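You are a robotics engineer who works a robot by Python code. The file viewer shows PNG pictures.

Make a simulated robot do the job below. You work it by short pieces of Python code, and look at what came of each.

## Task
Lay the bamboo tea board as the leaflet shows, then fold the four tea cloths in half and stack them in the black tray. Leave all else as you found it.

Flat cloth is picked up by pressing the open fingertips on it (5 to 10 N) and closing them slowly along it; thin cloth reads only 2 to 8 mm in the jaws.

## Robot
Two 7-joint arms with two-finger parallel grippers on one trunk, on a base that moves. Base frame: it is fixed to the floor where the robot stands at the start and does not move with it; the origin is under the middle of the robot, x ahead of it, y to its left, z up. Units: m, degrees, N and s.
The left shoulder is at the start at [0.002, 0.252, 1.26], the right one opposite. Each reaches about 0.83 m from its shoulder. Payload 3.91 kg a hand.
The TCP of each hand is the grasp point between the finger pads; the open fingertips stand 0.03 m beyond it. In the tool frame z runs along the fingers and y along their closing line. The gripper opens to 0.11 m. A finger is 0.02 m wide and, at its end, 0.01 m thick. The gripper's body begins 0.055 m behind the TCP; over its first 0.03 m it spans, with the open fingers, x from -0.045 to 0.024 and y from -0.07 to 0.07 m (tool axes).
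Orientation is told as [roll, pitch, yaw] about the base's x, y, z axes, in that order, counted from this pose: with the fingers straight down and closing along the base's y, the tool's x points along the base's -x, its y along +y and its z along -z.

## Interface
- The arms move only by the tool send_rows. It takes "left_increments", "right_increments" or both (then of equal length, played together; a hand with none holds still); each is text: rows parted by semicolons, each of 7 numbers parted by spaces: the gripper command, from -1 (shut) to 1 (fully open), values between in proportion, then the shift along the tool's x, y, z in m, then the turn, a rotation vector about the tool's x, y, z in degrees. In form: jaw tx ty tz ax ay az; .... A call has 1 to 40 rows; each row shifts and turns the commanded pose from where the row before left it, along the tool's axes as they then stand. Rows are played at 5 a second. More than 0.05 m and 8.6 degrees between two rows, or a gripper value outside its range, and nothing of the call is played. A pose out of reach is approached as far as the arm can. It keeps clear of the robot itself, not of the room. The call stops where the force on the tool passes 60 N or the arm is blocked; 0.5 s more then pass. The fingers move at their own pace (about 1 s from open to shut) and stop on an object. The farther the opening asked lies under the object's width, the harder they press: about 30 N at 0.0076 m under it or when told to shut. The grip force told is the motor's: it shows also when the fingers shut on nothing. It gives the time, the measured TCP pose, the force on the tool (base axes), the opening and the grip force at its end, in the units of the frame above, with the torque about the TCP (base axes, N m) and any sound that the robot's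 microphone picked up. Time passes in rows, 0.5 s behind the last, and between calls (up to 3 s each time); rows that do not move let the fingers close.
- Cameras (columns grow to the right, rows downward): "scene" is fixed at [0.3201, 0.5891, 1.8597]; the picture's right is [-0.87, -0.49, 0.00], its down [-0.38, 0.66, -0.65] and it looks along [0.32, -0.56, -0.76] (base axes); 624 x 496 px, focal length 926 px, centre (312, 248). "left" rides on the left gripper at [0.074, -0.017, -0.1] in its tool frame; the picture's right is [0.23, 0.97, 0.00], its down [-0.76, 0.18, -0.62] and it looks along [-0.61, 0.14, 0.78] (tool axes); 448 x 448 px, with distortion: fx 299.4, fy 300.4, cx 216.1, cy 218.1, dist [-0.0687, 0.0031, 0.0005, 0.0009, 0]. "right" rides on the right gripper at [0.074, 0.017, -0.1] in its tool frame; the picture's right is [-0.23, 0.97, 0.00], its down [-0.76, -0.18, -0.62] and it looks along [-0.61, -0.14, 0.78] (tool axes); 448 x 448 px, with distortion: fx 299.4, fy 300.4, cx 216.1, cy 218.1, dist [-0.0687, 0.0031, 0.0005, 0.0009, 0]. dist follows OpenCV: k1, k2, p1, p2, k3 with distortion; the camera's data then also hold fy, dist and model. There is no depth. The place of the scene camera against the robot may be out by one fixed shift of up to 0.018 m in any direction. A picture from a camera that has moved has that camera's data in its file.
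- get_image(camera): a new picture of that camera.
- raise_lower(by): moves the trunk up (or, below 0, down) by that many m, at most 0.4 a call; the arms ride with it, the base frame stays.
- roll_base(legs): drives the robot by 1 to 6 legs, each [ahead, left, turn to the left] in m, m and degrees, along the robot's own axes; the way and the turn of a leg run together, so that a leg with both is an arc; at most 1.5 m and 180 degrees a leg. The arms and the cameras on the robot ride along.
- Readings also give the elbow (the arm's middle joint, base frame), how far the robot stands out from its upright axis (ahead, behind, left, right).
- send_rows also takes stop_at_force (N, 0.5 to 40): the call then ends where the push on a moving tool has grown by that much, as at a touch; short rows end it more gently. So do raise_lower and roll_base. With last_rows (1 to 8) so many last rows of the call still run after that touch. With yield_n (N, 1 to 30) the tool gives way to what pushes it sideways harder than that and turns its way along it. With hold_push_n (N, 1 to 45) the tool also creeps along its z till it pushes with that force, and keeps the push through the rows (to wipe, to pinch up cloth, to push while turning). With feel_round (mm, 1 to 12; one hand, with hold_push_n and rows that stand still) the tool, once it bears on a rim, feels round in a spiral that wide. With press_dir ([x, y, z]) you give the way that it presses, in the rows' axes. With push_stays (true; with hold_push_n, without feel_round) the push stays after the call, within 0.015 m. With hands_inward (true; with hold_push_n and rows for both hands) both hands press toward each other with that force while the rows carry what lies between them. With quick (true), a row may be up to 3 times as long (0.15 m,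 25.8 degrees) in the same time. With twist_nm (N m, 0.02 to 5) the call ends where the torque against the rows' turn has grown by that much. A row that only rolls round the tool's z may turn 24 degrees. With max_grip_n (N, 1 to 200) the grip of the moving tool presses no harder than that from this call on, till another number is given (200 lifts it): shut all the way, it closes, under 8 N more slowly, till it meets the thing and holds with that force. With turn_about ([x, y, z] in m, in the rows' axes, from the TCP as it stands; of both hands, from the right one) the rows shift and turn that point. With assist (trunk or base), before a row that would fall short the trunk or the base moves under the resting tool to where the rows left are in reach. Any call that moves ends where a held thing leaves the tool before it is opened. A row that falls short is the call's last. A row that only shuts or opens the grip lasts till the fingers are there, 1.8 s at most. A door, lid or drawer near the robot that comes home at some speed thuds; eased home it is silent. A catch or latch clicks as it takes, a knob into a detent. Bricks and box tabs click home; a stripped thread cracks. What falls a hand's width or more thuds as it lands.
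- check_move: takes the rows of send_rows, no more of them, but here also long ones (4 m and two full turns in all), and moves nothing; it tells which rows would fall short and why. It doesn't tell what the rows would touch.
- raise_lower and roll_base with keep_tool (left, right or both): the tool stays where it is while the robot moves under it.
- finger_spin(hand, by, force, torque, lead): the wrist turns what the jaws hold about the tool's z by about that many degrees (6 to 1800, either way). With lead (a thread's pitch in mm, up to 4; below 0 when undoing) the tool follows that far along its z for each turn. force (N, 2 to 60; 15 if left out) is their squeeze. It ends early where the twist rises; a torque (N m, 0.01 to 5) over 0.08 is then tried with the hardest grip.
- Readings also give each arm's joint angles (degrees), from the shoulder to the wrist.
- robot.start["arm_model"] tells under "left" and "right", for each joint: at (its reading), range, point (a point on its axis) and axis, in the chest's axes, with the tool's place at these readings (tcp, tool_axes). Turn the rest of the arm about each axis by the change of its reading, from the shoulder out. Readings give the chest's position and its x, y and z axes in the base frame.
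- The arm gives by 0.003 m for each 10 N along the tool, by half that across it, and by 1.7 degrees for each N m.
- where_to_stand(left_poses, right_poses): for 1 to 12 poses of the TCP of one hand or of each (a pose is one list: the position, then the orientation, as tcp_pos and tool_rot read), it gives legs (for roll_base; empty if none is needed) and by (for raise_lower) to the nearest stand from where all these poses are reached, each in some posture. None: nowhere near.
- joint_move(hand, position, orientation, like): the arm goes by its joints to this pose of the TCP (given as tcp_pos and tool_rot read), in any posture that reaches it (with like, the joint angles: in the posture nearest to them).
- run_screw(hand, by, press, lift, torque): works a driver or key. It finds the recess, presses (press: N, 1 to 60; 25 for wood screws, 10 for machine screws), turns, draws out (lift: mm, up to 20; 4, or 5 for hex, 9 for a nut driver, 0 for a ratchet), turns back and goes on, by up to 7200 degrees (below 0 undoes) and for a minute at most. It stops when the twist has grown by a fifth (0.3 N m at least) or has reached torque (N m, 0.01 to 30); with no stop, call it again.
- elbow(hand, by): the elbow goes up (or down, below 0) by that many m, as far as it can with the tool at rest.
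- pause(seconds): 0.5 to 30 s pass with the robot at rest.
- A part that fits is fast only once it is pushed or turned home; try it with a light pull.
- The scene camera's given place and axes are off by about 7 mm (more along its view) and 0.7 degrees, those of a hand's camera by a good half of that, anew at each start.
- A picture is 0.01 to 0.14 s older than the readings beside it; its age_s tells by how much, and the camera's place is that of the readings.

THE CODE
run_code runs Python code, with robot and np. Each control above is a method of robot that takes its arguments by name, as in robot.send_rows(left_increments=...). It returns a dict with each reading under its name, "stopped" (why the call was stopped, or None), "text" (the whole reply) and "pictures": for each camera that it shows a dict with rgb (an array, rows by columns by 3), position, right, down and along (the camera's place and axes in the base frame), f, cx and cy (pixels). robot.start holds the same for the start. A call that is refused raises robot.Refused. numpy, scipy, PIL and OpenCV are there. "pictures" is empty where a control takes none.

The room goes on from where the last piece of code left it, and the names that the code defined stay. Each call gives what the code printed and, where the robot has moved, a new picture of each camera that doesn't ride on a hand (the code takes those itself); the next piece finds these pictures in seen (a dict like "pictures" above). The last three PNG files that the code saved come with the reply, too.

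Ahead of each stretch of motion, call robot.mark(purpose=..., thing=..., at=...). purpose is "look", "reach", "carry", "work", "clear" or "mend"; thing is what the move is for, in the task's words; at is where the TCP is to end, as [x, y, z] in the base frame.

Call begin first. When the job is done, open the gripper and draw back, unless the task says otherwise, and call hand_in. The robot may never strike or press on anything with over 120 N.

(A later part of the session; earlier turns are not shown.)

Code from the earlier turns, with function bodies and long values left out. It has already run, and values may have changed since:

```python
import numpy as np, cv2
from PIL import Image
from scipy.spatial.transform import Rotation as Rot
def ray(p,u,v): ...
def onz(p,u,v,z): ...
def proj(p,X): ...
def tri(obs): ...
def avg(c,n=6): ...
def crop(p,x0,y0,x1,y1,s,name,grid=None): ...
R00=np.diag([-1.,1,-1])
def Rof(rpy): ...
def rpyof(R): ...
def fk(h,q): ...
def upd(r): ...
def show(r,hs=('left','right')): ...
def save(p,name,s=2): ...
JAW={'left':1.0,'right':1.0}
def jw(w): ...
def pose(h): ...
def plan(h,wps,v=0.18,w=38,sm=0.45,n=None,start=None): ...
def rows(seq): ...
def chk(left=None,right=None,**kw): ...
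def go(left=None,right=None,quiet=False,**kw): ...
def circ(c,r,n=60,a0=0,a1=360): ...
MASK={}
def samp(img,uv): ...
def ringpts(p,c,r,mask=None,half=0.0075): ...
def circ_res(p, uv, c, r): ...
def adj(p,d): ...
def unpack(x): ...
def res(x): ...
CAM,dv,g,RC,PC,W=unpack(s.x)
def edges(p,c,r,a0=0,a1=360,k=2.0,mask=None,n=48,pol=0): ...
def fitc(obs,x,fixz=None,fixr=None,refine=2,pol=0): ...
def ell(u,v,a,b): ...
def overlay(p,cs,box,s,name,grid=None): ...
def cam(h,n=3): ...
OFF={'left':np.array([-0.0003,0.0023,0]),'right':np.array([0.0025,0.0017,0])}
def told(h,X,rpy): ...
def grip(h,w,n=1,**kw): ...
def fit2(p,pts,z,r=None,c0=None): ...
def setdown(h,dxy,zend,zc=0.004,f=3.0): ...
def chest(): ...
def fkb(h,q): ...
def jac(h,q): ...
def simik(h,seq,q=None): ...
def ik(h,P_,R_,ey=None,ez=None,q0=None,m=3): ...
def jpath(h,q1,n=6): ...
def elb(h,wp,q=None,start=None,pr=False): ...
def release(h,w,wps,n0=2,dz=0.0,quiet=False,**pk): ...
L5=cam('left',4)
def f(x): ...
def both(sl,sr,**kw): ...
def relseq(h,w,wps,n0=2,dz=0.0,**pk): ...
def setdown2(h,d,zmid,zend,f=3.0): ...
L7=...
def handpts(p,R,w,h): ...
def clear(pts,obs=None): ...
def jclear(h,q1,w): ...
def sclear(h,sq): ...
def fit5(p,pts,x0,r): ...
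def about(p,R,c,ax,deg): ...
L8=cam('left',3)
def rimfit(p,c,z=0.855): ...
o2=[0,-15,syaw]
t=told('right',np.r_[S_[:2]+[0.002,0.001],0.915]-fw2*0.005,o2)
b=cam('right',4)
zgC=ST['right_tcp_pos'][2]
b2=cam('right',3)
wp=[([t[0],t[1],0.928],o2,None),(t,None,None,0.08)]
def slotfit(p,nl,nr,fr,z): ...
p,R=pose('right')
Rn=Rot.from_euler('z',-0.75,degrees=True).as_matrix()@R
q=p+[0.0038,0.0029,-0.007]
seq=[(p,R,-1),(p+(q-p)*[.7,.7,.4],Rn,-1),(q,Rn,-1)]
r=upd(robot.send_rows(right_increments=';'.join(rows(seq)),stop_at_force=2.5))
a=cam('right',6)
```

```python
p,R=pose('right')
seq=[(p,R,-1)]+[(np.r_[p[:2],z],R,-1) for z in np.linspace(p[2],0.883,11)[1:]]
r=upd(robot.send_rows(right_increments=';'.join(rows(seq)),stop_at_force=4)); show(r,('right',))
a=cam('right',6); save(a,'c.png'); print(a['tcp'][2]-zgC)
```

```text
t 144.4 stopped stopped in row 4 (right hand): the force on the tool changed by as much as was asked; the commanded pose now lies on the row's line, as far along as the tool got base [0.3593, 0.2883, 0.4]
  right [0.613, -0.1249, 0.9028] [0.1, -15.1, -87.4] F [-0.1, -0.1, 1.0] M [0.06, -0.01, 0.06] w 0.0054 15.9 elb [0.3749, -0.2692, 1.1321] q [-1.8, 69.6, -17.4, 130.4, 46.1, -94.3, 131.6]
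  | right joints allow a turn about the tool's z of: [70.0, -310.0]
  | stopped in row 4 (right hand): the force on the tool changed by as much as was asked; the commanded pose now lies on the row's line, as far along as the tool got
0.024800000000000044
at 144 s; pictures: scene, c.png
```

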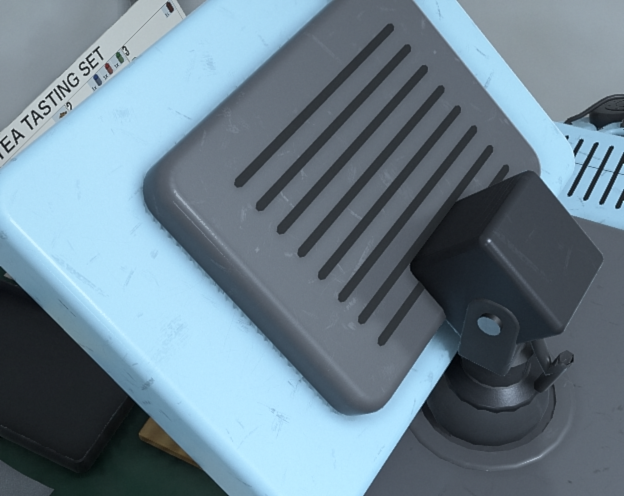

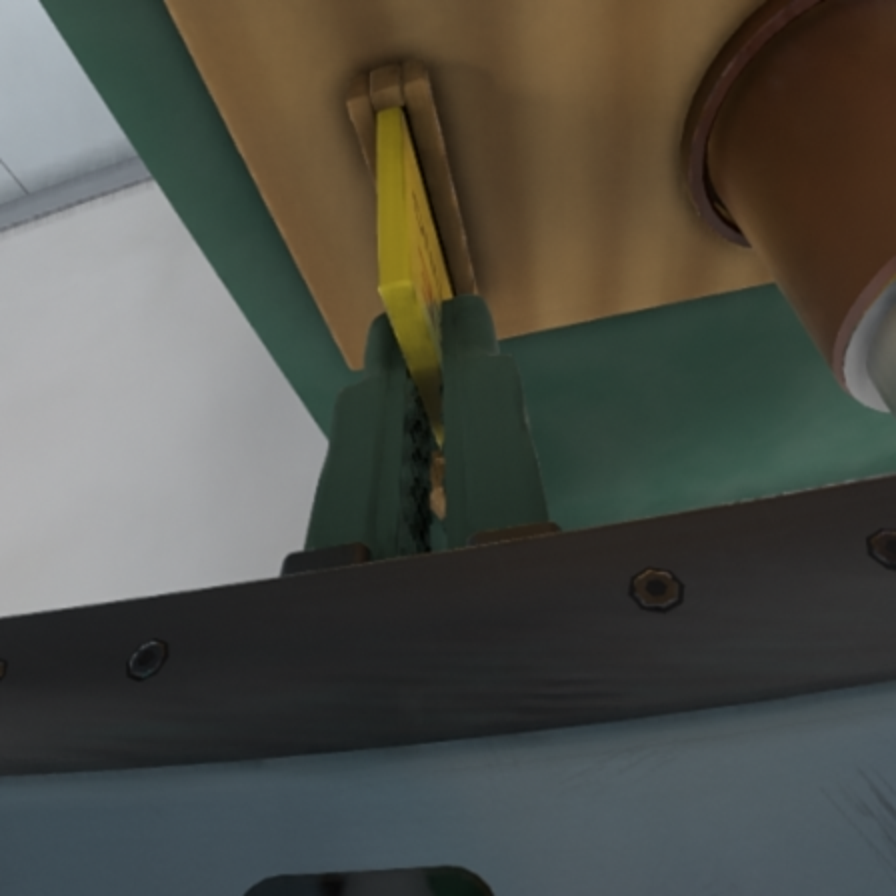

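```python
a=cam('right',10); aa=dict(a); aa['rgb']=np.clip((a['rgb']/255)**0.7*330,0,255).astype(np.uint8)
overlay(aa,[],(165,25,245,155),10,'a.png',10)
bb=dict(b); bb['rgb']=np.clip((b['rgb']/255)**0.8*280,0,255).astype(np.uint8); overlay(bb,[],(165,25,245,155),10,'b.png',10)
```

```text
at 144 s; pictures: a.png, b.png
```

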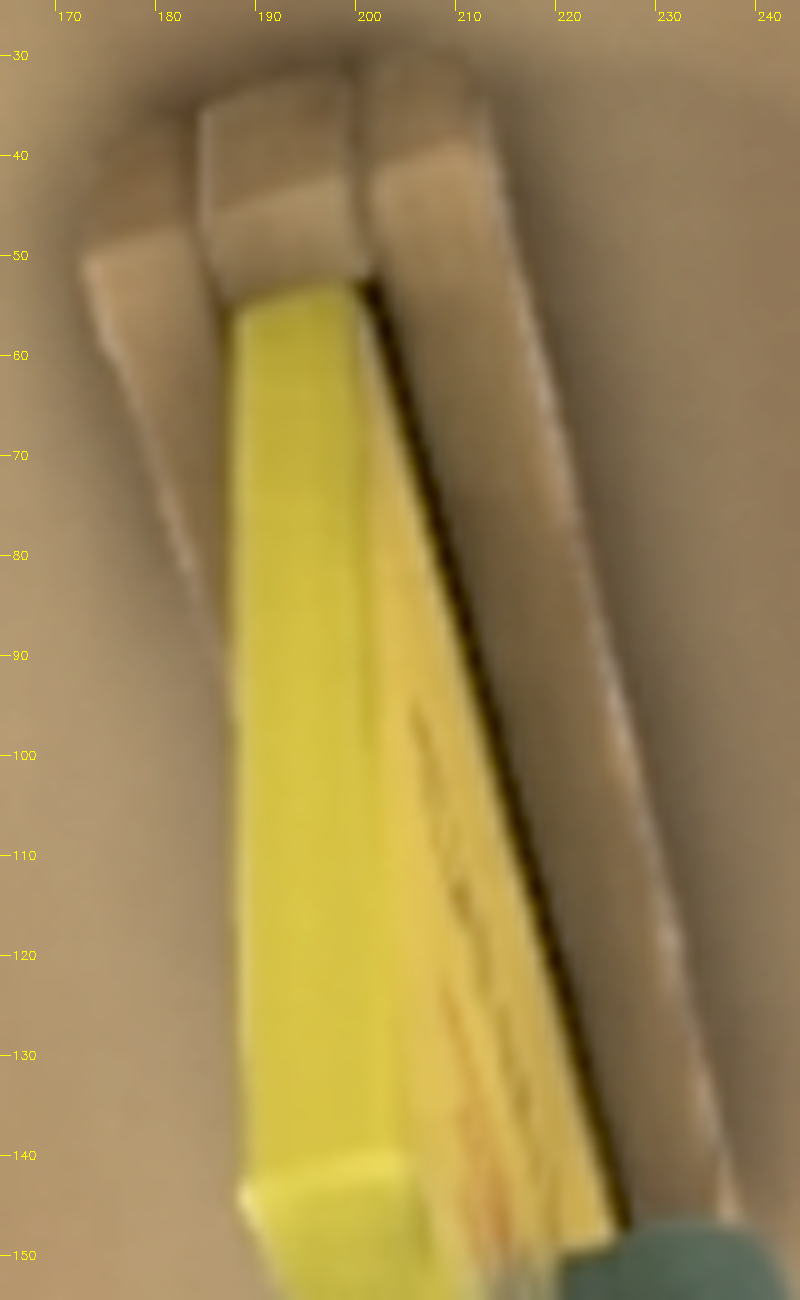

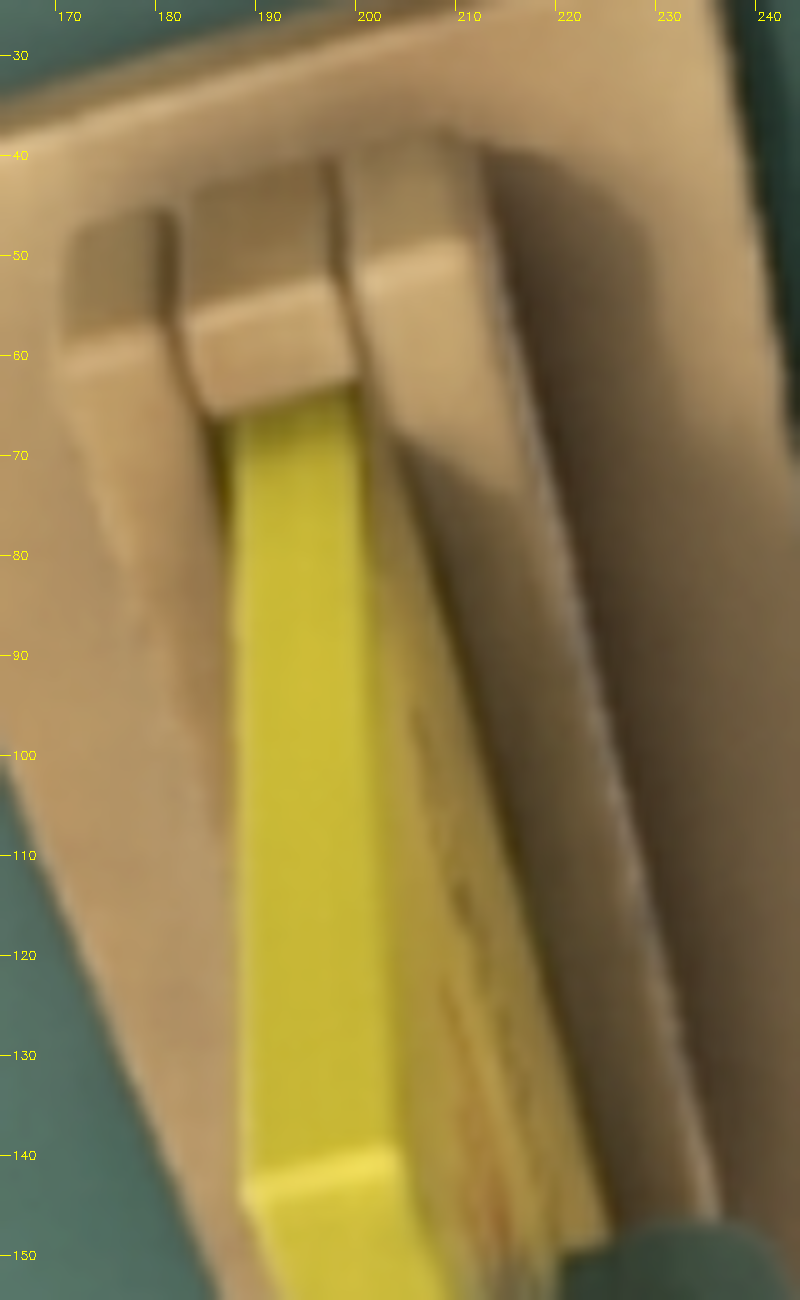

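```python
robot.mark(purpose='mend',thing='yellow card',at=[0.6134,-0.1262,0.889])
p,R=pose('right'); q=p+[0.0004,-0.0013,0.001]
seq=[(p,R,-1),(q,R,-1),(q,R,-1)]+[(np.r_[q[:2],z],R,-1) for z in np.linspace(q[2],0.883,10)[1:]]
r=upd(robot.send_rows(right_increments=';'.join(rows(seq)),stop_at_force=4)); show(r,('right',))
a=cam('right',8); aa=dict(a); aa['rgb']=np.clip((a['rgb']/255)**0.7*330,0,255).astype(np.uint8)
overlay(aa,[],(165,25,245,155),8,'a.png',10); print(a['tcp'][2]-zgC)
```

```text
t 147.0 stopped stopped in row 10 (right hand): the force on the tool changed by as much as was asked; the commanded pose now lies on the row's line, as far along as the tool got base [0.3593, 0.2883, 0.4]
  right [0.6139, -0.1256, 0.8885] [0.1, -15.1, -87.4] F [-0.4, -0.4, 0.8] M [0.06, -0.02, 0.07] w 0.0054 16.1 elb [0.3731, -0.2661, 1.1241] q [-1.9, 68.1, -18.8, 128.7, 44.0, -93.2, 130.8]
  | right joints allow a turn about the tool's z of: [80.0, -310.0]
  | stopped in row 10 (right hand): the force on the tool changed by as much as was asked; the commanded pose now lies on the row's line, as far along as the tool got
0.010499999999999954
at 147 s; pictures: scene, a.png
```

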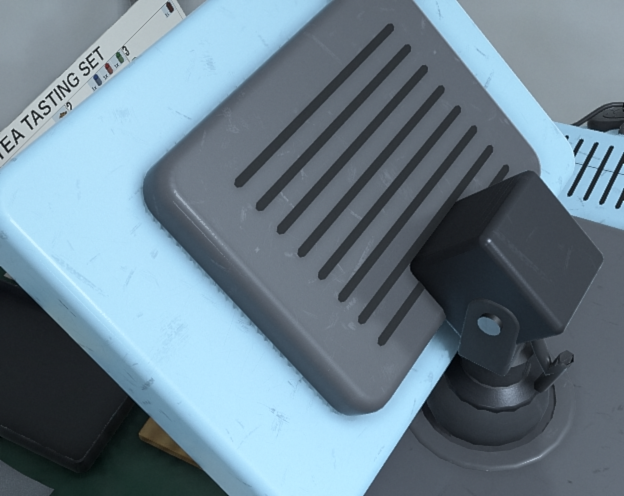

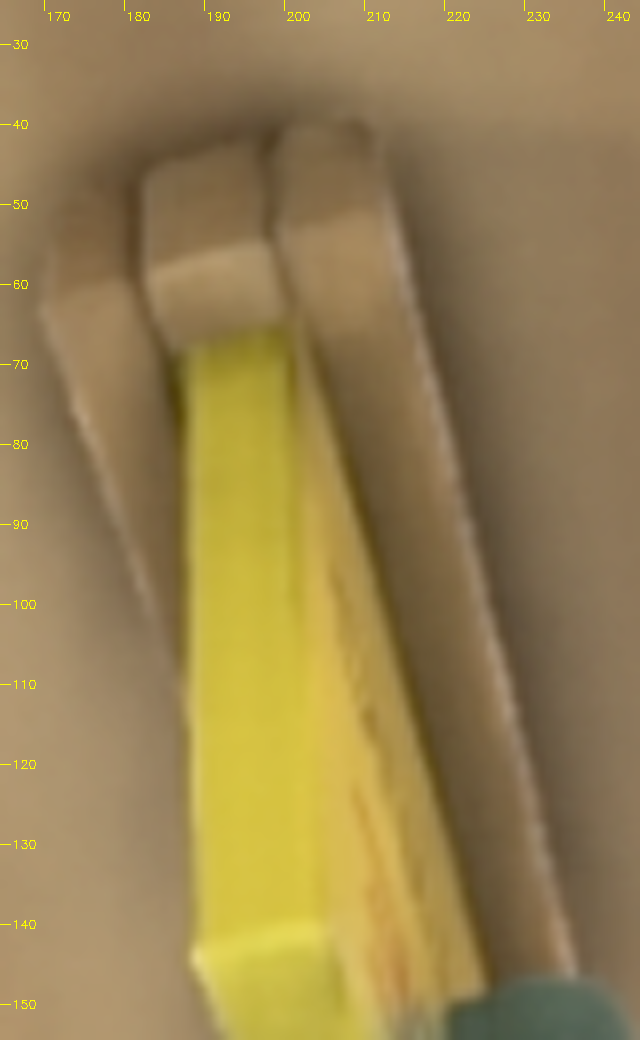

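```python
def ortho(p,x0,x1,y0,y1,z=0.803,res=0.001,mask=None):
    xs=np.arange(x1,x0,-res); ys=np.arange(y1,y0,-res)
    X,Y=np.meshgrid(xs,ys,indexing='ij'); P_=np.stack([X.ravel(),Y.ravel(),np.full(X.size,z)],1)
    d=(P_-p['position']); dep=d@p['along']; rr=np.hypot(d@p['right'],d@p['down'])/np.maximum(dep,1e-6)
    uv=proj(p,P_).astype(np.float32); uv[(dep<0.02)|(rr>1.4)]=-10
    u=uv[:,0].reshape(X.shape); v=uv[:,1].reshape(X.shape)
    im=cv2.remap(p['rgb'],u,v,cv2.INTER_CUBIC,borderValue=0)
    H,Wd=p['rgb'].shape[:2]; ok=(u>0)&(v>0)&(u<Wd-1)&(v<H-1)
    if mask is not None: ok&=cv2.remap(mask,u,v,cv2.INTER_NEAREST,borderValue=1)==0
    im[~ok]=0
    return im,ok
def gridlines(im,x0,x1,y0,y1,res,step=0.05):
    im=im.copy()
    for x in np.arange(np.ceil(x0/step)*step,x1,step):
        i=int(round((x1-x)/res)); im[min(i,im.shape[0]-1),::6]=(255,255,255); cv2.putText(im,'%.2f'%x,(2,i-2),0,0.4,(255,255,0),1)
    for y in np.arange(np.ceil(y0/step)*step,y1,step):
        j=int(round((y1-y)/res)); im[::6,min(j,im.shape[1]-1)]=(255,255,255); cv2.putText(im,'%.2f'%y,(j+2,12),0,0.4,(255,255,0),1)
    return im
def bodymask(h):
    m=np.zeros((448,448),np.uint8)
    cv2.fillPoly(m,[np.array([[0,236],[448,306],[448,448],[0,448]]) if h=='left' else np.array([[0,305],[448,235],[448,448],[0,448]])],1); return m
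mL75=bodymask('left'); cv2.fillPoly(mL75,[np.array([[50,240],[98,163],[115,162],[130,135],[153,138],[150,185],[120,262]]),np.array([[318,295],[290,205],[306,173],[322,175],[340,207],[357,213],[402,305]])],1)
box=(0.45,1.2,-0.02,0.95); res=0.00075
acc=None
for p,m in ((W['S0'],None),(W['L0'],MASK['L']),(W['L1'],MASK['L']),(W['L2'],MASK['L']),(L7,mL75),(L8,mL75),(L5,mL75)):
    im,ok=ortho(p,*box,res=res,mask=m)
    if acc is None: acc=im
    else: acc[ok]=im[ok]
Image.fromarray(gridlines(acc,*box,res)).save('map.png')
```

```text
at 147 s; pictures: map.png
```

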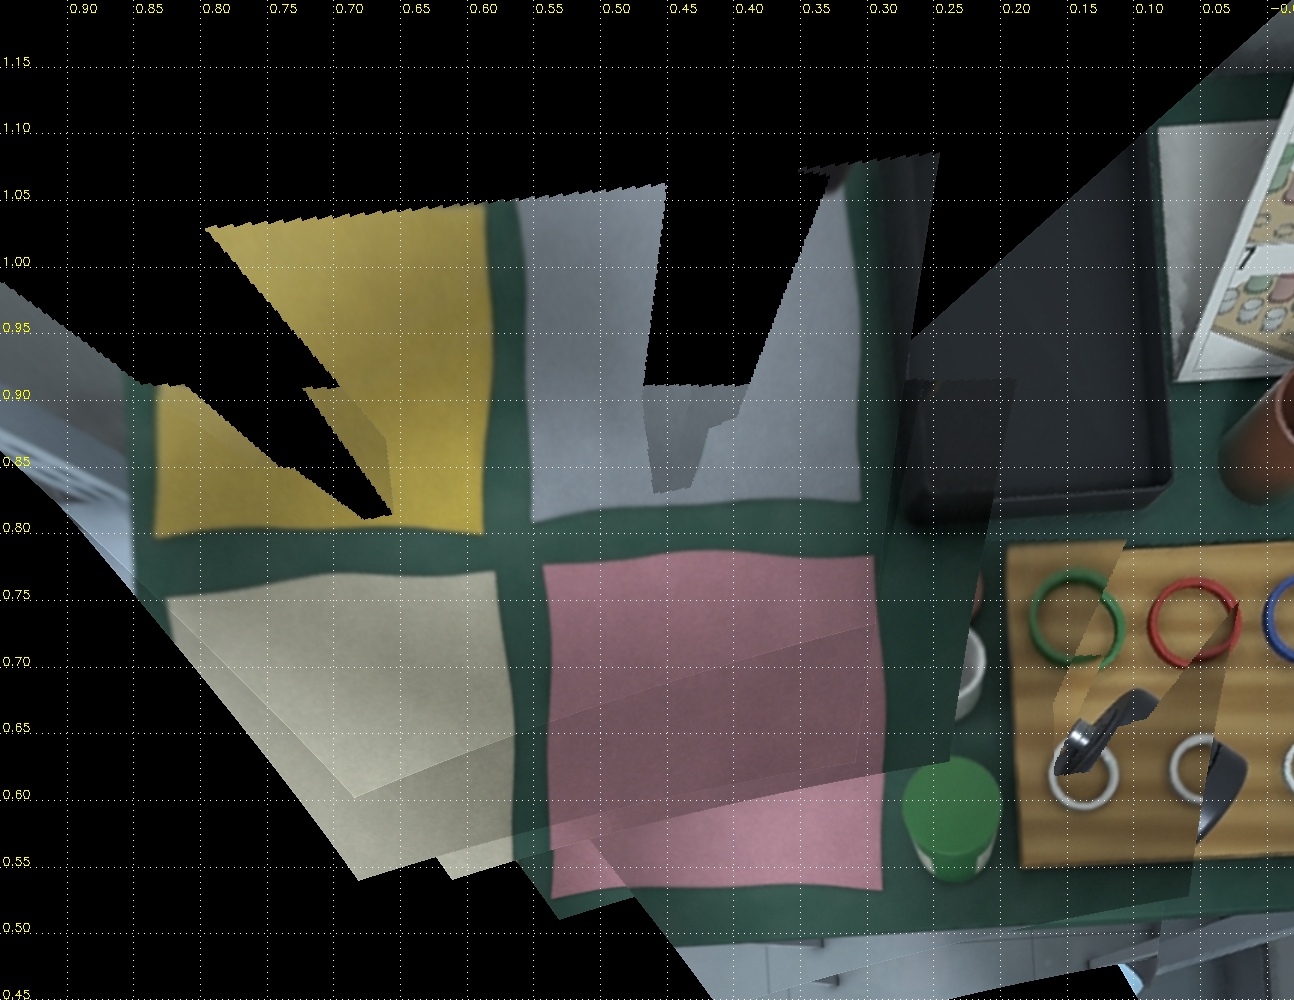

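```python
def ori(yaw,tilt=0,roll=0):
    # yaw: way the camera looks; tilt: fingers lean that way; roll: about that way
    return Rot.from_euler('z',yaw,degrees=True).as_matrix()@Rot.from_euler('x',roll,degrees=True).as_matrix()@Rot.from_euler('y',-tilt,degrees=True).as_matrix()@R00
def P6(p,R): return list(map(float,p))+list(map(float,rpyof(R)))
def wts(L,Rr,name):
    r=robot.where_to_stand(left_poses=[P6(*x) for x in L],right_poses=[P6(*x) for x in Rr]); print(name,r['text'].replace('\n',' '))
print(ori(0,0,-25)[:,2],ori(180,-10,25)[:,2])
trayL=[([1.06,0.135,0.96],ori(183,-10,25)),([1.055,0.235,0.85],ori(183,-10,25))]
trayR=[([0.865,0.125,0.96],ori(3,10,-25)),([0.86,0.225,0.85],ori(3,10,-25))]
wts(trayL,trayR,'tray')
def pickY(c,tl=0,tr=0): return [([c[0],c[1]+0.1,z],ori(-90,tl)) for z in(0.835,0.97)],[([c[0],c[1]-0.1,z],ori(90,tr)) for z in(0.835,0.97)]
def pickX(c,tl=0,tr=0): return [([c[0]+0.1,c[1],z],ori(180,-tl)) for z in(0.835,0.97)],[([c[0]-0.1,c[1],z],ori(0,tr)) for z in(0.835,0.97)]
CL=dict(pink=(0.655,0.415),gray=(0.945,0.43),cream=(0.64,0.695),yellow=(0.925,0.71))
for n,c in CL.items():
    wts(*pickY(c),n+' Y'); wts(*pickY(c,-10,15),n+' Y tilt'); wts(*pickX(c,10,10),n+' X')
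L_,R_=pickX(CL['gray'],10,10); wts(L_+trayL,R_+trayR,'gray+tray')
```

```text
[ 0.     -0.4226 -0.9063] [ 0.1736 -0.4162 -0.8925]
tray legs: [[0.075, -0.15, 0.0]] by: -0.2
pink Y legs: [] by: 0.0
pink Y tilt legs: [] by: 0.0
pink X legs: [] by: 0.0
gray Y legs: [[0.075, 0.0, 0.0]] by: -0.2
gray Y tilt legs: [[0.075, 0.0, 0.0]] by: -0.2
gray X legs: [[0.075, 0.0, 0.0]] by: -0.2
cream Y legs: [[0.0, 0.0, 30.0]] by: -0.1
cream Y tilt legs: [[0.0, 0.075, 0.0], [0.0, 0.0, 15.0]] by: -0.1
cream X legs: [[-0.15, 0.3, 0.0]] by: -0.1
yellow Y legs: None by: None
yellow Y tilt legs: [[0.0, 0.075, 0.0], [0.0, 0.0, 15.0]] by: -0.2
yellow X legs: None by: None
gray+tray legs: None by: None
at 147 s; pictures: scene
```

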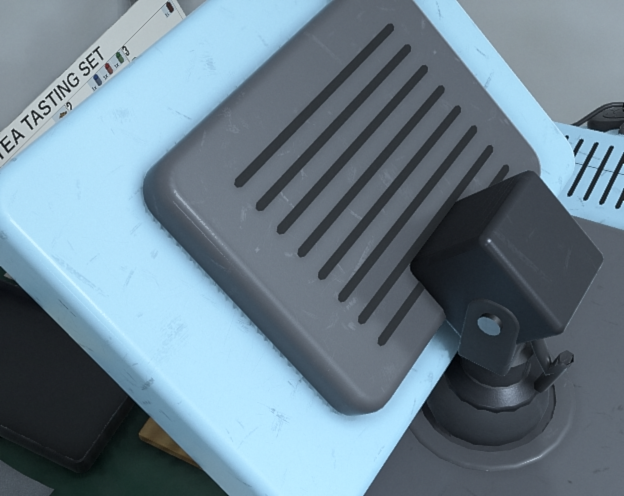

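```python
pR,_=pose('right')
Rw=[(pR+[0,0.003,0.055],None,0.025),([0.64,0.10,0.96],ori(-5,5),0.055),([0.6575,0.305,0.95],ori(91.5),0.055),([0.6575,0.308,0.925],ori(91.5),0.055)]
Lw=[([0.652,0.525,0.96],ori(-60),0.055),([0.652,0.523,0.925],ori(-88.5),0.055)]
elb('right',Rw); elb('left',Lw); print(chk(Lw,Rw)); print(sclear('right',plan('right',Rw)))
sr=relseq('right',0.025,Rw,w=42); sl=plan('left',Lw); sl=[sl[0]]*8+sl; print(len(sr),len(sl))
```

```text
right elbow y -0.273 0.005 z min 1.038 err 0.0 qend [  59.   11.  -78.  108.   55. -103.   -2.] elb end [0.63   0.0052 1.0616]
left elbow y 0.8 0.811 z min 1.166 err 0.0 qend [ 70.  57. -89. 130.  65. -83. -14.] elb end [0.5424 0.807  1.1662]
['every row is in reach', 'every row is in reach']
0.0303548085431198
Traceback (most recent call last):
  File "code80", line 6, in <module>
    sr=relseq('right',0.025,Rw,w=42); sl=plan('left',Lw); sl=[sl[0]]*8+sl; print(len(sr),len(sl))
TypeError: relseq() got multiple values for argument 'w'
at 147 s; pictures: scene
```

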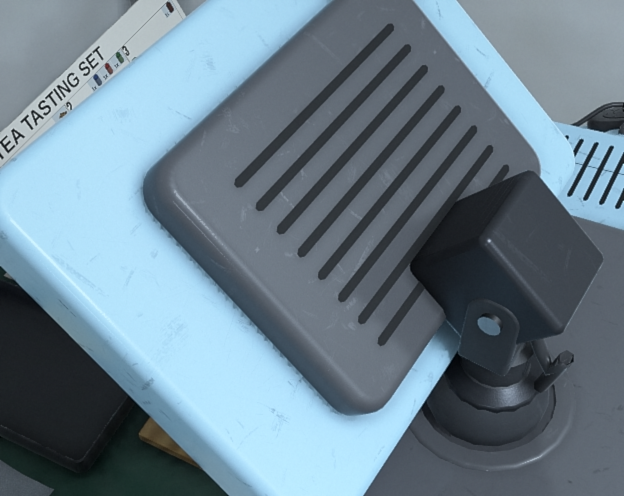

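```python
sr=relseq('right',0.025,Rw); sl=plan('left',Lw); sl=[sl[0]]*(len(sr)-len(sl))+sl; print(len(sr),len(sl))
robot.mark(purpose='reach',thing='pink tea cloth',at=[0.6575,0.31,0.835])
r=both(sl,sr)
Lp=cam('left',4); Rp=cam('right',4); save(Lp,'l.png'); save(Rp,'r.png')
```

```text
32 32
t 154.5 stopped None base [0.3593, 0.2882, 0.4]
  left [0.6521, 0.5233, 0.9257] [-0.2, 0.0, -88.2] F [0.2, 0.1, 0.1] M [0.0, 0.02, -0.01] w 0.0561 0.1 elb [0.542, 0.807, 1.166] q [69.7, 56.7, -88.9, 129.4, 64.8, -83.0, -14.5]
  right [0.6574, 0.3075, 0.9244] [-0.2, 0.1, 91.3] F [-0.6, -0.4, 0.5] M [0.05, -0.08, -0.01] w 0.0554 0.0 elb [0.6511, -0.0, 1.0971] q [66.9, 12.3, -86.3, 108.2, 61.1, -96.1, 2.5]
  | left joints allow a turn about the tool's z of: [160.0, -190.0]
  | right joints allow a turn about the tool's z of: [180.0, -180.0]
at 155 s; pictures: scene, l.png, r.png
```

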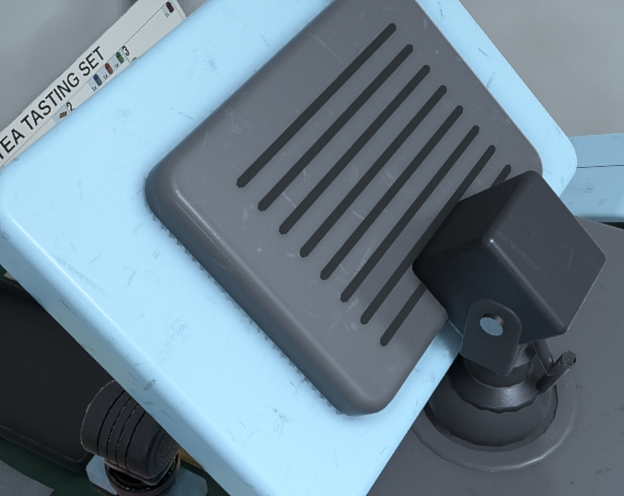

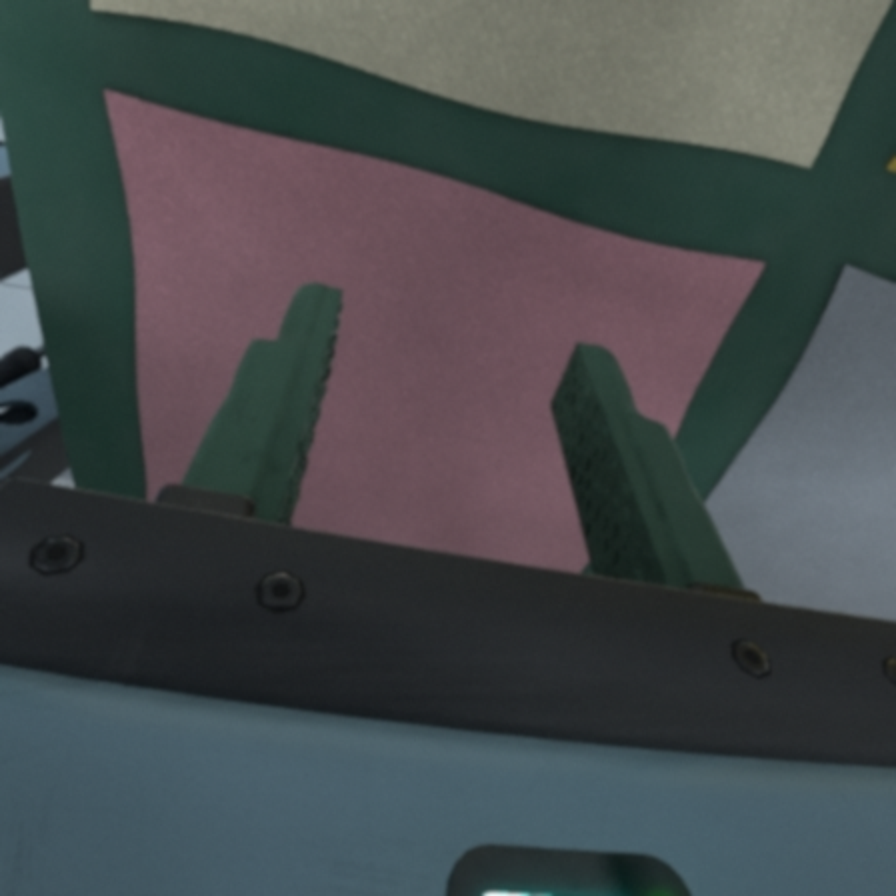

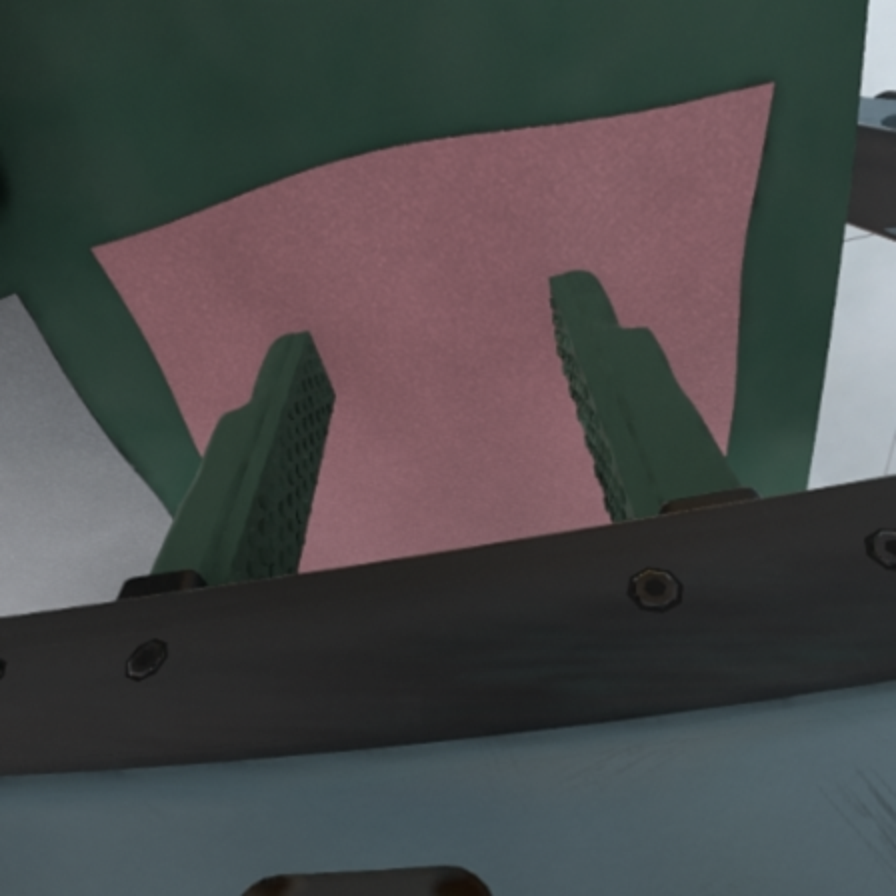

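```python
ZC=0.804
def edgegrip(p,h,uv1,uv2,mid,inward,R,ins=0.019):
    A_,B_=onz(p,*uv1,ZC),onz(p,*uv2,ZC); M=onz(p,*mid,ZC); c=(A_+B_)/2; n=np.array(inward,float)
    c=c+n*((M-c)@n+ins); print(h,'corners',A_,B_,'len',round(np.linalg.norm(A_-B_),4),'pinch',c)
    return c-R@(OFF[h]+[0,0,0.032])
RL,RR=ori(-88.5),ori(91.5)
gL=edgegrip(Lp,'left',(52.3,44.7),(383,131),(220,87.5),(0.026,-1,0),RL)
gR=edgegrip(Rp,'right',(45.5,124),(387.3,41.3),(214,70),(-0.026,1,0),RR)
print(gL,gR)
r=go(left=[(gL+[0,0,0.04],RL,0.055,0.12),(gL+[0,0,0.007],RL,None,0.08)],right=[(gR+[0,0,0.04],RR,0.055,0.12),(gR+[0,0,0.007],RR,None,0.08)])
a=cam('left'); b=cam('right')
Image.fromarray(np.hstack([a['rgb'],b['rgb']])[:320]).resize((1792,640),Image.BICUBIC).save('a.png')
```

```text
left corners [0.5287 0.5396 0.804 ] [0.778  0.5451 0.804 ] len 0.2493 pinch [0.6539 0.5219 0.804 ]
right corners [0.7875 0.2871 0.804 ] [0.5368 0.2827 0.804 ] len 0.2508 pinch [0.6618 0.2979 0.804 ]
[0.6516 0.5221 0.836 ] [0.6634 0.3004 0.836 ]
t 156.4 stopped None base [0.3593, 0.2883, 0.4]
  left [0.652, 0.5215, 0.8435] [-0.1, 0.0, -88.7] F [-0.1, 0.0, -0.1] M [0.01, 0.0, 0.0] w 0.0561 0.1 elb [0.539, 0.792, 1.1289] q [61.6, 52.8, -92.9, 120.1, 55.3, -75.1, -16.6]
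  right [0.6626, 0.2999, 0.8429] [0.1, 0.0, 91.7] F [-0.2, -0.5, 0.3] M [0.06, -0.02, 0.0] w 0.0554 0.1 elb [0.631, -0.0049, 1.066] q [61.0, 13.2, -91.2, 99.9, 54.1, -87.0, -3.3]
  | left joints allow a turn about the tool's z of: [170.0, -250.0]
  | right joints allow a turn about the tool's z of: [210.0, -180.0]
at 156 s; pictures: scene, a.png
```

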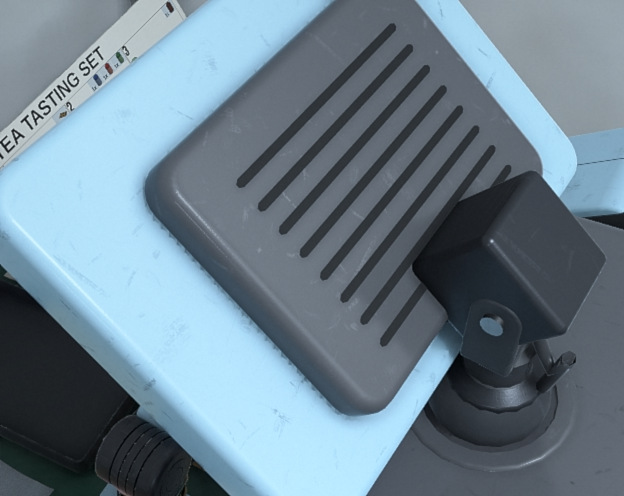

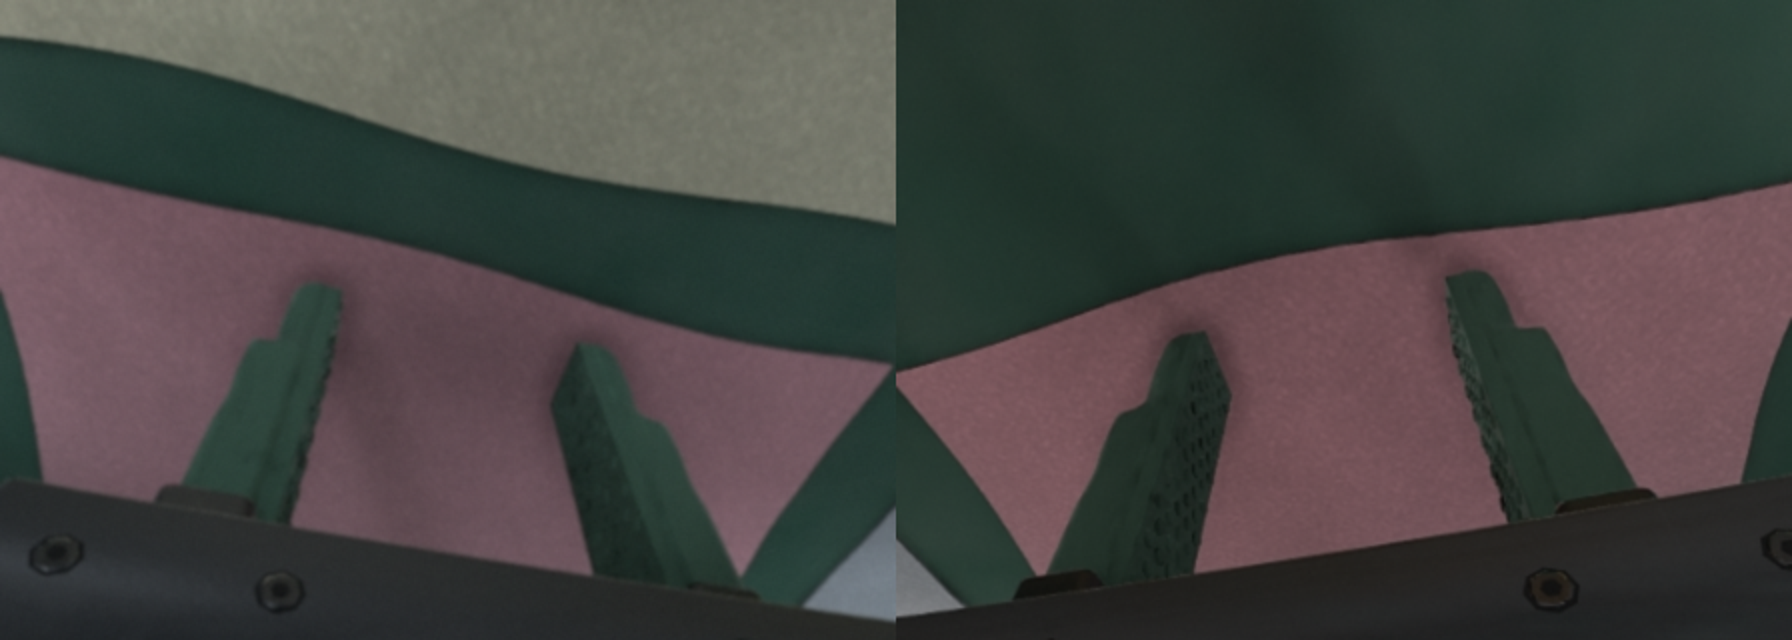

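```python
def pinch(n0=8,nc=11,f=7):
    j0=JAW['left']; js=[j0]*n0+list(np.linspace(j0,-1,nc+1)[1:])+[-1]
    s=';'.join('%.4f 0 0 0 0 0 0'%j for j in js)
    r=upd(robot.send_rows(left_increments=s,right_increments=s,hold_push_n=f,max_grip_n=200)); show(r); JAW.update(left=-1,right=-1); return r
def pair(name='a.png',n=3,v1=320):
    a=cam('left',n); b=cam('right',n)
    Image.fromarray(np.hstack([a['rgb'],b['rgb']])[:v1]).resize((1792,2*v1),Image.BICUBIC).save(name); return a,b
robot.mark(purpose='work',thing='pink tea cloth',at=gR.tolist())
r=pinch(); a,b=pair()
```

```text
t 165.6 stopped None base [0.3593, 0.2882, 0.4]
  left [0.6499, 0.5208, 0.8296] [-0.3, -0.1, -88.9] F [-2.8, -0.6, 4.7] M [-0.01, 0.08, 0.01] w 0.0046 4.1 elb [0.5379, 0.7889, 1.1231] q [60.0, 52.2, -93.2, 118.3, 54.0, -73.7, -17.3]
  right [0.6629, 0.3006, 0.8303] [0.1, 0.0, 92.0] F [-0.3, -1.5, 8.3] M [-0.02, -0.03, 0.0] w 0.0032 30.2 elb [0.6271, -0.0021, 1.0609] q [60.0, 12.7, -91.8, 97.9, 53.1, -85.7, -4.3]
  | left joints allow a turn about the tool's z of: [180.0, -260.0]
  | right joints allow a turn about the tool's z of: [210.0, -180.0]
at 166 s; pictures: scene, a.png
```

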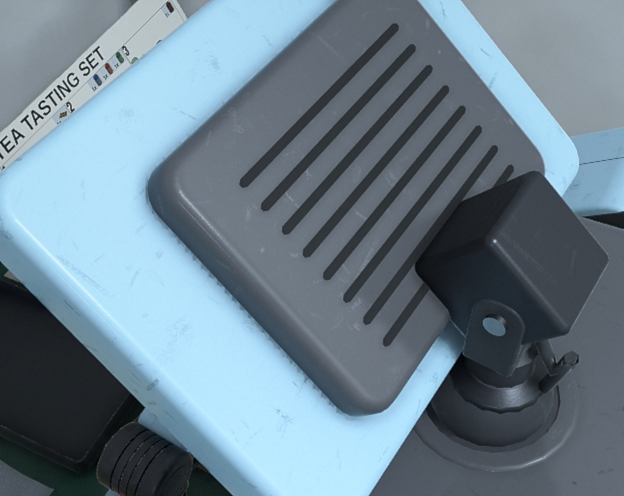

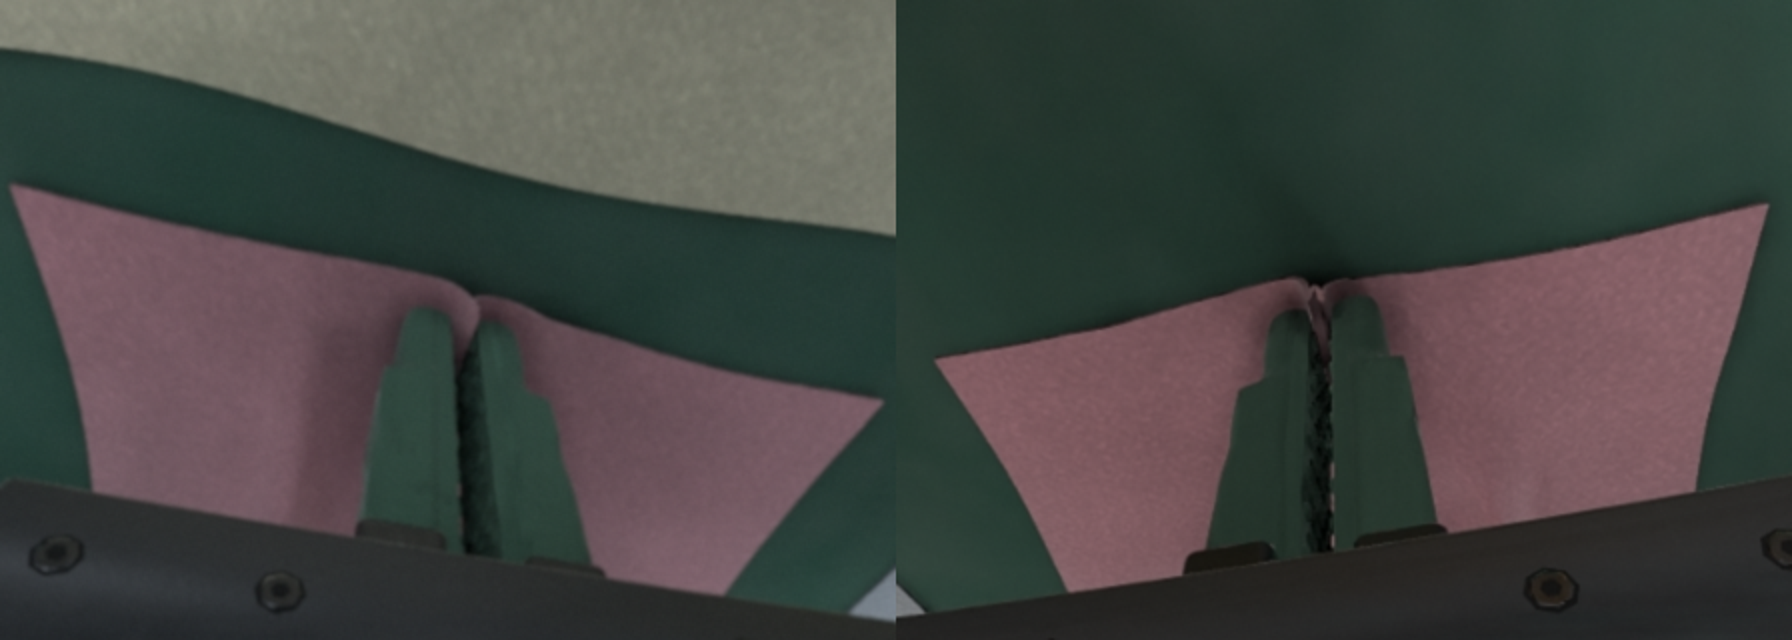

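```python
ZC=0.801
for p,h,u1,u2 in((a,'left',(5,92),(442,200.5)),(b,'right',(19.5,179.5),(436.5,102))):
    tip=p['tcp']+p['R']@(OFF[h]+[0,0,0.03]); A_,B_=onz(p,*u1,ZC),onz(p,*u2,ZC); print(h,A_,B_,tip,(A_-tip)@p['R'][:,1],(B_-tip)@p['R'][:,1])
pL,RL=pose('left'); pR,RR=pose('right')
r=go(left=[(pL+[0,0,0.001],None,None,0.002),(pL+[0,0,0.03],None,None,0.06),(pL+[0,0,0.15],None,None,0.1)],right=[(pR+[0,0,0.001],None,None,0.002),(pR+[0,0,0.03],None,None,0.06),(pR+[0,0,0.15],None,None,0.1)])
a,b=pair()
```

```text
left [0.5475 0.538  0.801 ] [0.7692 0.5381 0.801 ] [0.652  0.5205 0.7996] -0.10418030766608248 0.11741913169187254
right [0.7613 0.2823 0.801 ] [0.5608 0.2827 0.801 ] [0.6612 0.298  0.8003] -0.09947701463651214 0.10093767095948947
t 168.8 stopped None base [0.3593, 0.2882, 0.4]
  left [0.6508, 0.5214, 0.9772] [0.1, 0.1, -88.9] F [0.1, -0.5, -0.2] M [-0.01, -0.01, 0.0] w 0.0024 30.3 elb [0.5441, 0.8099, 1.18] q [72.8, 57.7, -82.5, 134.1, 71.5, -89.5, -13.8]
  right [0.664, 0.3, 0.9782] [0.1, 0.0, 91.8] F [-0.3, 0.4, 0.2] M [0.03, -0.05, -0.01] w 0.0032 30.1 elb [0.6661, -0.0061, 1.1249] q [72.4, 13.3, -82.4, 112.0, 68.2, -100.1, 3.7]
  | left joints allow a turn about the tool's z of: [160.0, -190.0]
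  | right joints allow a turn about the tool's z of: [170.0, -180.0]
at 171 s; pictures: scene, a.png
```

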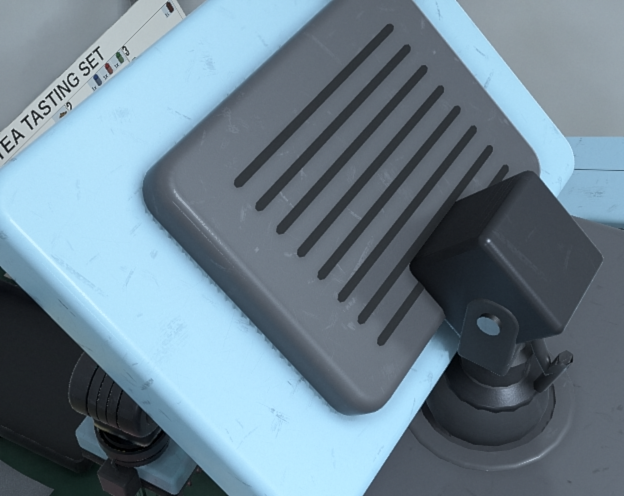

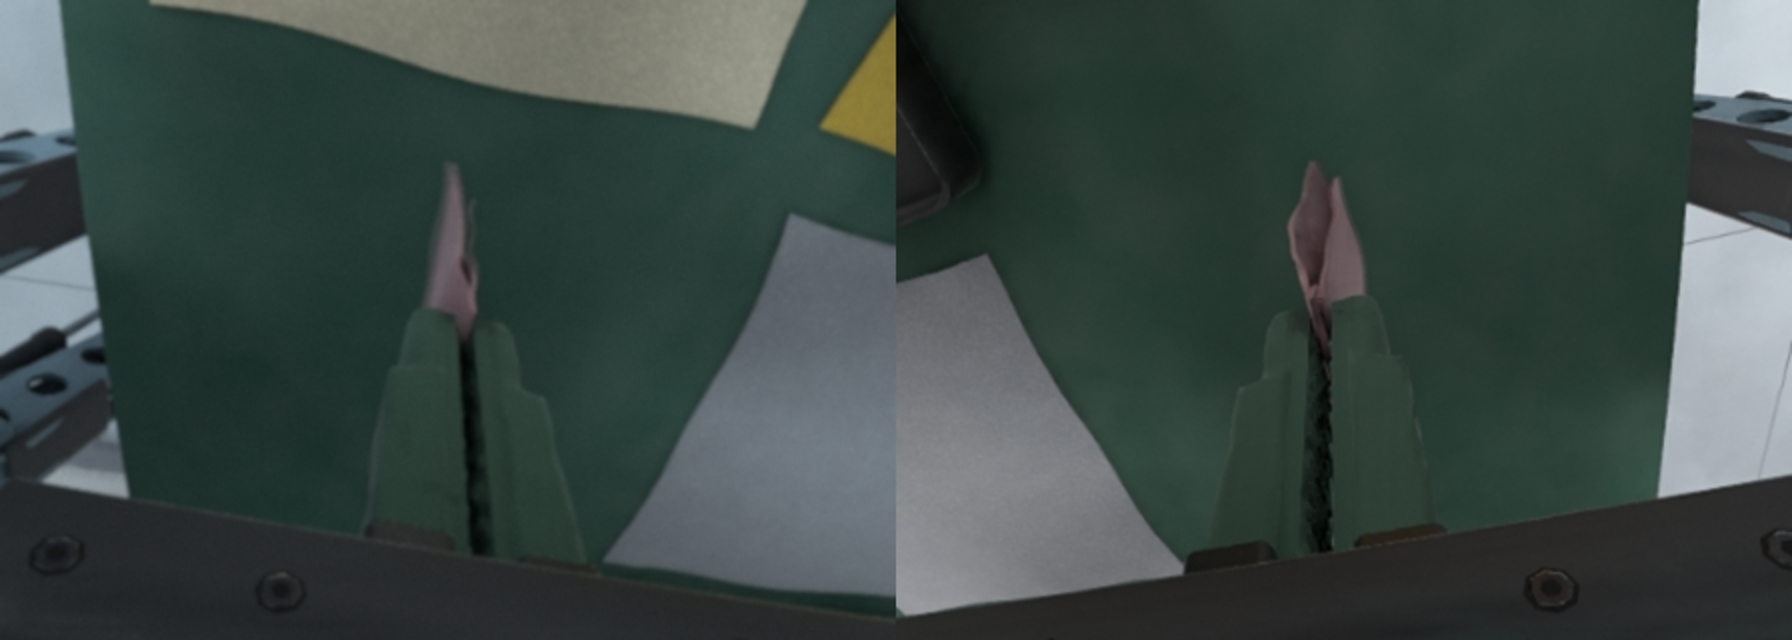

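```python
PAIR={}
def tipof(h):
    p,R=pose(h); return p+R@[0,0,0.03]
def pairR(phi,roll): return Rot.from_euler('z',phi,degrees=True).as_matrix()@Rot.from_euler('x',roll,degrees=True).as_matrix()
def setpair(roll=0.0):
    l,r_=tipof('left'),tipof('right'); c=(l+r_)/2; phi=np.degrees(np.arctan2(*(l-r_)[1::-1])); Q=pairR(phi,roll)
    PAIR.update(c=c,phi=phi,roll=roll,tl=0.0,tr=0.0,d=np.linalg.norm((l-r_)[:2]))
    for h in('left','right'): PAIR[h]=(Q.T@(tipof(h)-c),Q.T@pose(h)[1])
    return c,phi
def pairpose(x,h):
    # x: cx,cy,cz,phi,roll,extra tilt left,extra tilt right (fingers toward the left hand's end)
    Q=pairR(x[3],x[4]); t_,Rr=PAIR[h]; tl=x[5] if h=='left' else x[6]
    R=Q@Rot.from_euler('y',-tl,degrees=True).as_matrix()@Rr; return x[:3]+Q@t_-R@[0,0,0.03],R
def pairnow(): return np.r_[PAIR['c'],PAIR['phi'],PAIR['roll'],PAIR['tl'],PAIR['tr']]
def planpair(wps,v=0.15,w=32,sm=0.6,x0=None):
    X=[pairnow() if x0 is None else np.array(x0,float)];T=[0]
    for wp in wps:
        x=np.array(wp[:7],float); vv=wp[7] if len(wp)>7 else v; d=x-X[-1]
        T.append(T[-1]+max((np.linalg.norm(d[:3])+0.05*abs(np.radians(d[3])))/vv,(np.hypot(d[3],d[4])+max(abs(d[5]),abs(d[6]))*.5)/w,0.02)); X.append(x)
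    X=np.array(X);T=np.array(T);tot=T[-1]+sm;N=int(np.ceil(tot/0.2))
    xs=[X[0]]+[np.array([np.interp(np.clip(tot*k/N-np.linspace(0,sm,9),0,T[-1]),T,X[:,i]).mean() for i in range(7)]) for k in range(1,N+1)]
    return xs,{h:[(*pairpose(x,h),JAW[h]) for x in xs] for h in('left','right')}
def simpair(sq,q=None):
    for h in('left','right'):
        o=simik(h,sq[h],None if q is None else q[h]); E=np.array([x[1] for x in o]); Q=np.array([x[0] for x in o])
        print(h,'elbow zmin',E[:,2].min().round(3),'err',round(max(x[3] for x in o),4),'qend',Q[-1].round(0),'elb end',E[-1],'j4min',Q[:,3].min().round(0),'j6min',Q[:,5].min().round(0))
def chkpair(sq):
    idx=np.linspace(0,len(sq['left'])-1,min(41,len(sq['left']))).round().astype(int)
    return robot.check_move(**{h+'_increments':';'.join(rows([sq[h][i] for i in idx])) for h in sq})['text']
def gopair(wps,**kw):
    xs,sq=planpair(wps,**kw)
    for h in sq: sq[h][0]=(*pose(h),JAW[h])
    r=both(sq['left'],sq['right']); x=xs[-1]; PAIR.update(c=x[:3],phi=x[3],roll=x[4],tl=x[5],tr=x[6]); return r
print(setpair(),PAIR['d'])
wps=[(0.80,0.37,0.965,35,0,0,0)]
xs,sq=planpair(wps); simpair(sq); c_=chkpair(sq); print(c_)
if 'every row' in c_ and 'short' not in c_:
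    robot.mark(purpose='carry',thing='pink tea cloth',at=[0.86,0.23,0.85])
    r=gopair(wps); a,b=pair()
```

```text
(array([0.6574, 0.4107, 0.9477]), np.float64(93.38439416772245)) 0.22184190458485387
left elbow zmin 1.18 err 0.0 qend [ 85.  23. -84.  74.  79. -88. -97.] elb end [0.6702 0.6497 1.1979] j4min 74.0 j6min -90.0
right elbow zmin 1.113 err 0.0 qend [  69.   10.  -73.  104.   65. -106.   53.] elb end [0.6621 0.0097 1.1131] j4min 104.0 j6min -106.0
every row is in reach
t 174.1 stopped None base [0.3593, 0.2883, 0.4]
  left [0.8911, 0.4334, 0.9946] [0.1, -0.2, -147.2] F [-2.8, -2.0, -0.3] M [-0.06, 0.08, 0.03] w 0.0024 30.5 elb [0.6701, 0.6481, 1.197] q [84.9, 23.0, -83.3, 73.5, 79.1, -88.6, -97.7]
  right [0.7105, 0.3066, 0.9944] [0.2, 0.1, 33.1] F [2.4, 1.6, 0.3] M [0.13, -0.15, 0.03] w 0.0032 29.8 elb [0.674, 0.0021, 1.1431] q [75.4, 11.9, -80.1, 103.2, 70.7, -99.5, 55.2]
  | left joints allow a turn about the tool's z of: [70.0, -280.0]
  | right joints allow a turn about the tool's z of: [120.0, -230.0]
at 174 s; pictures: scene, a.png
```

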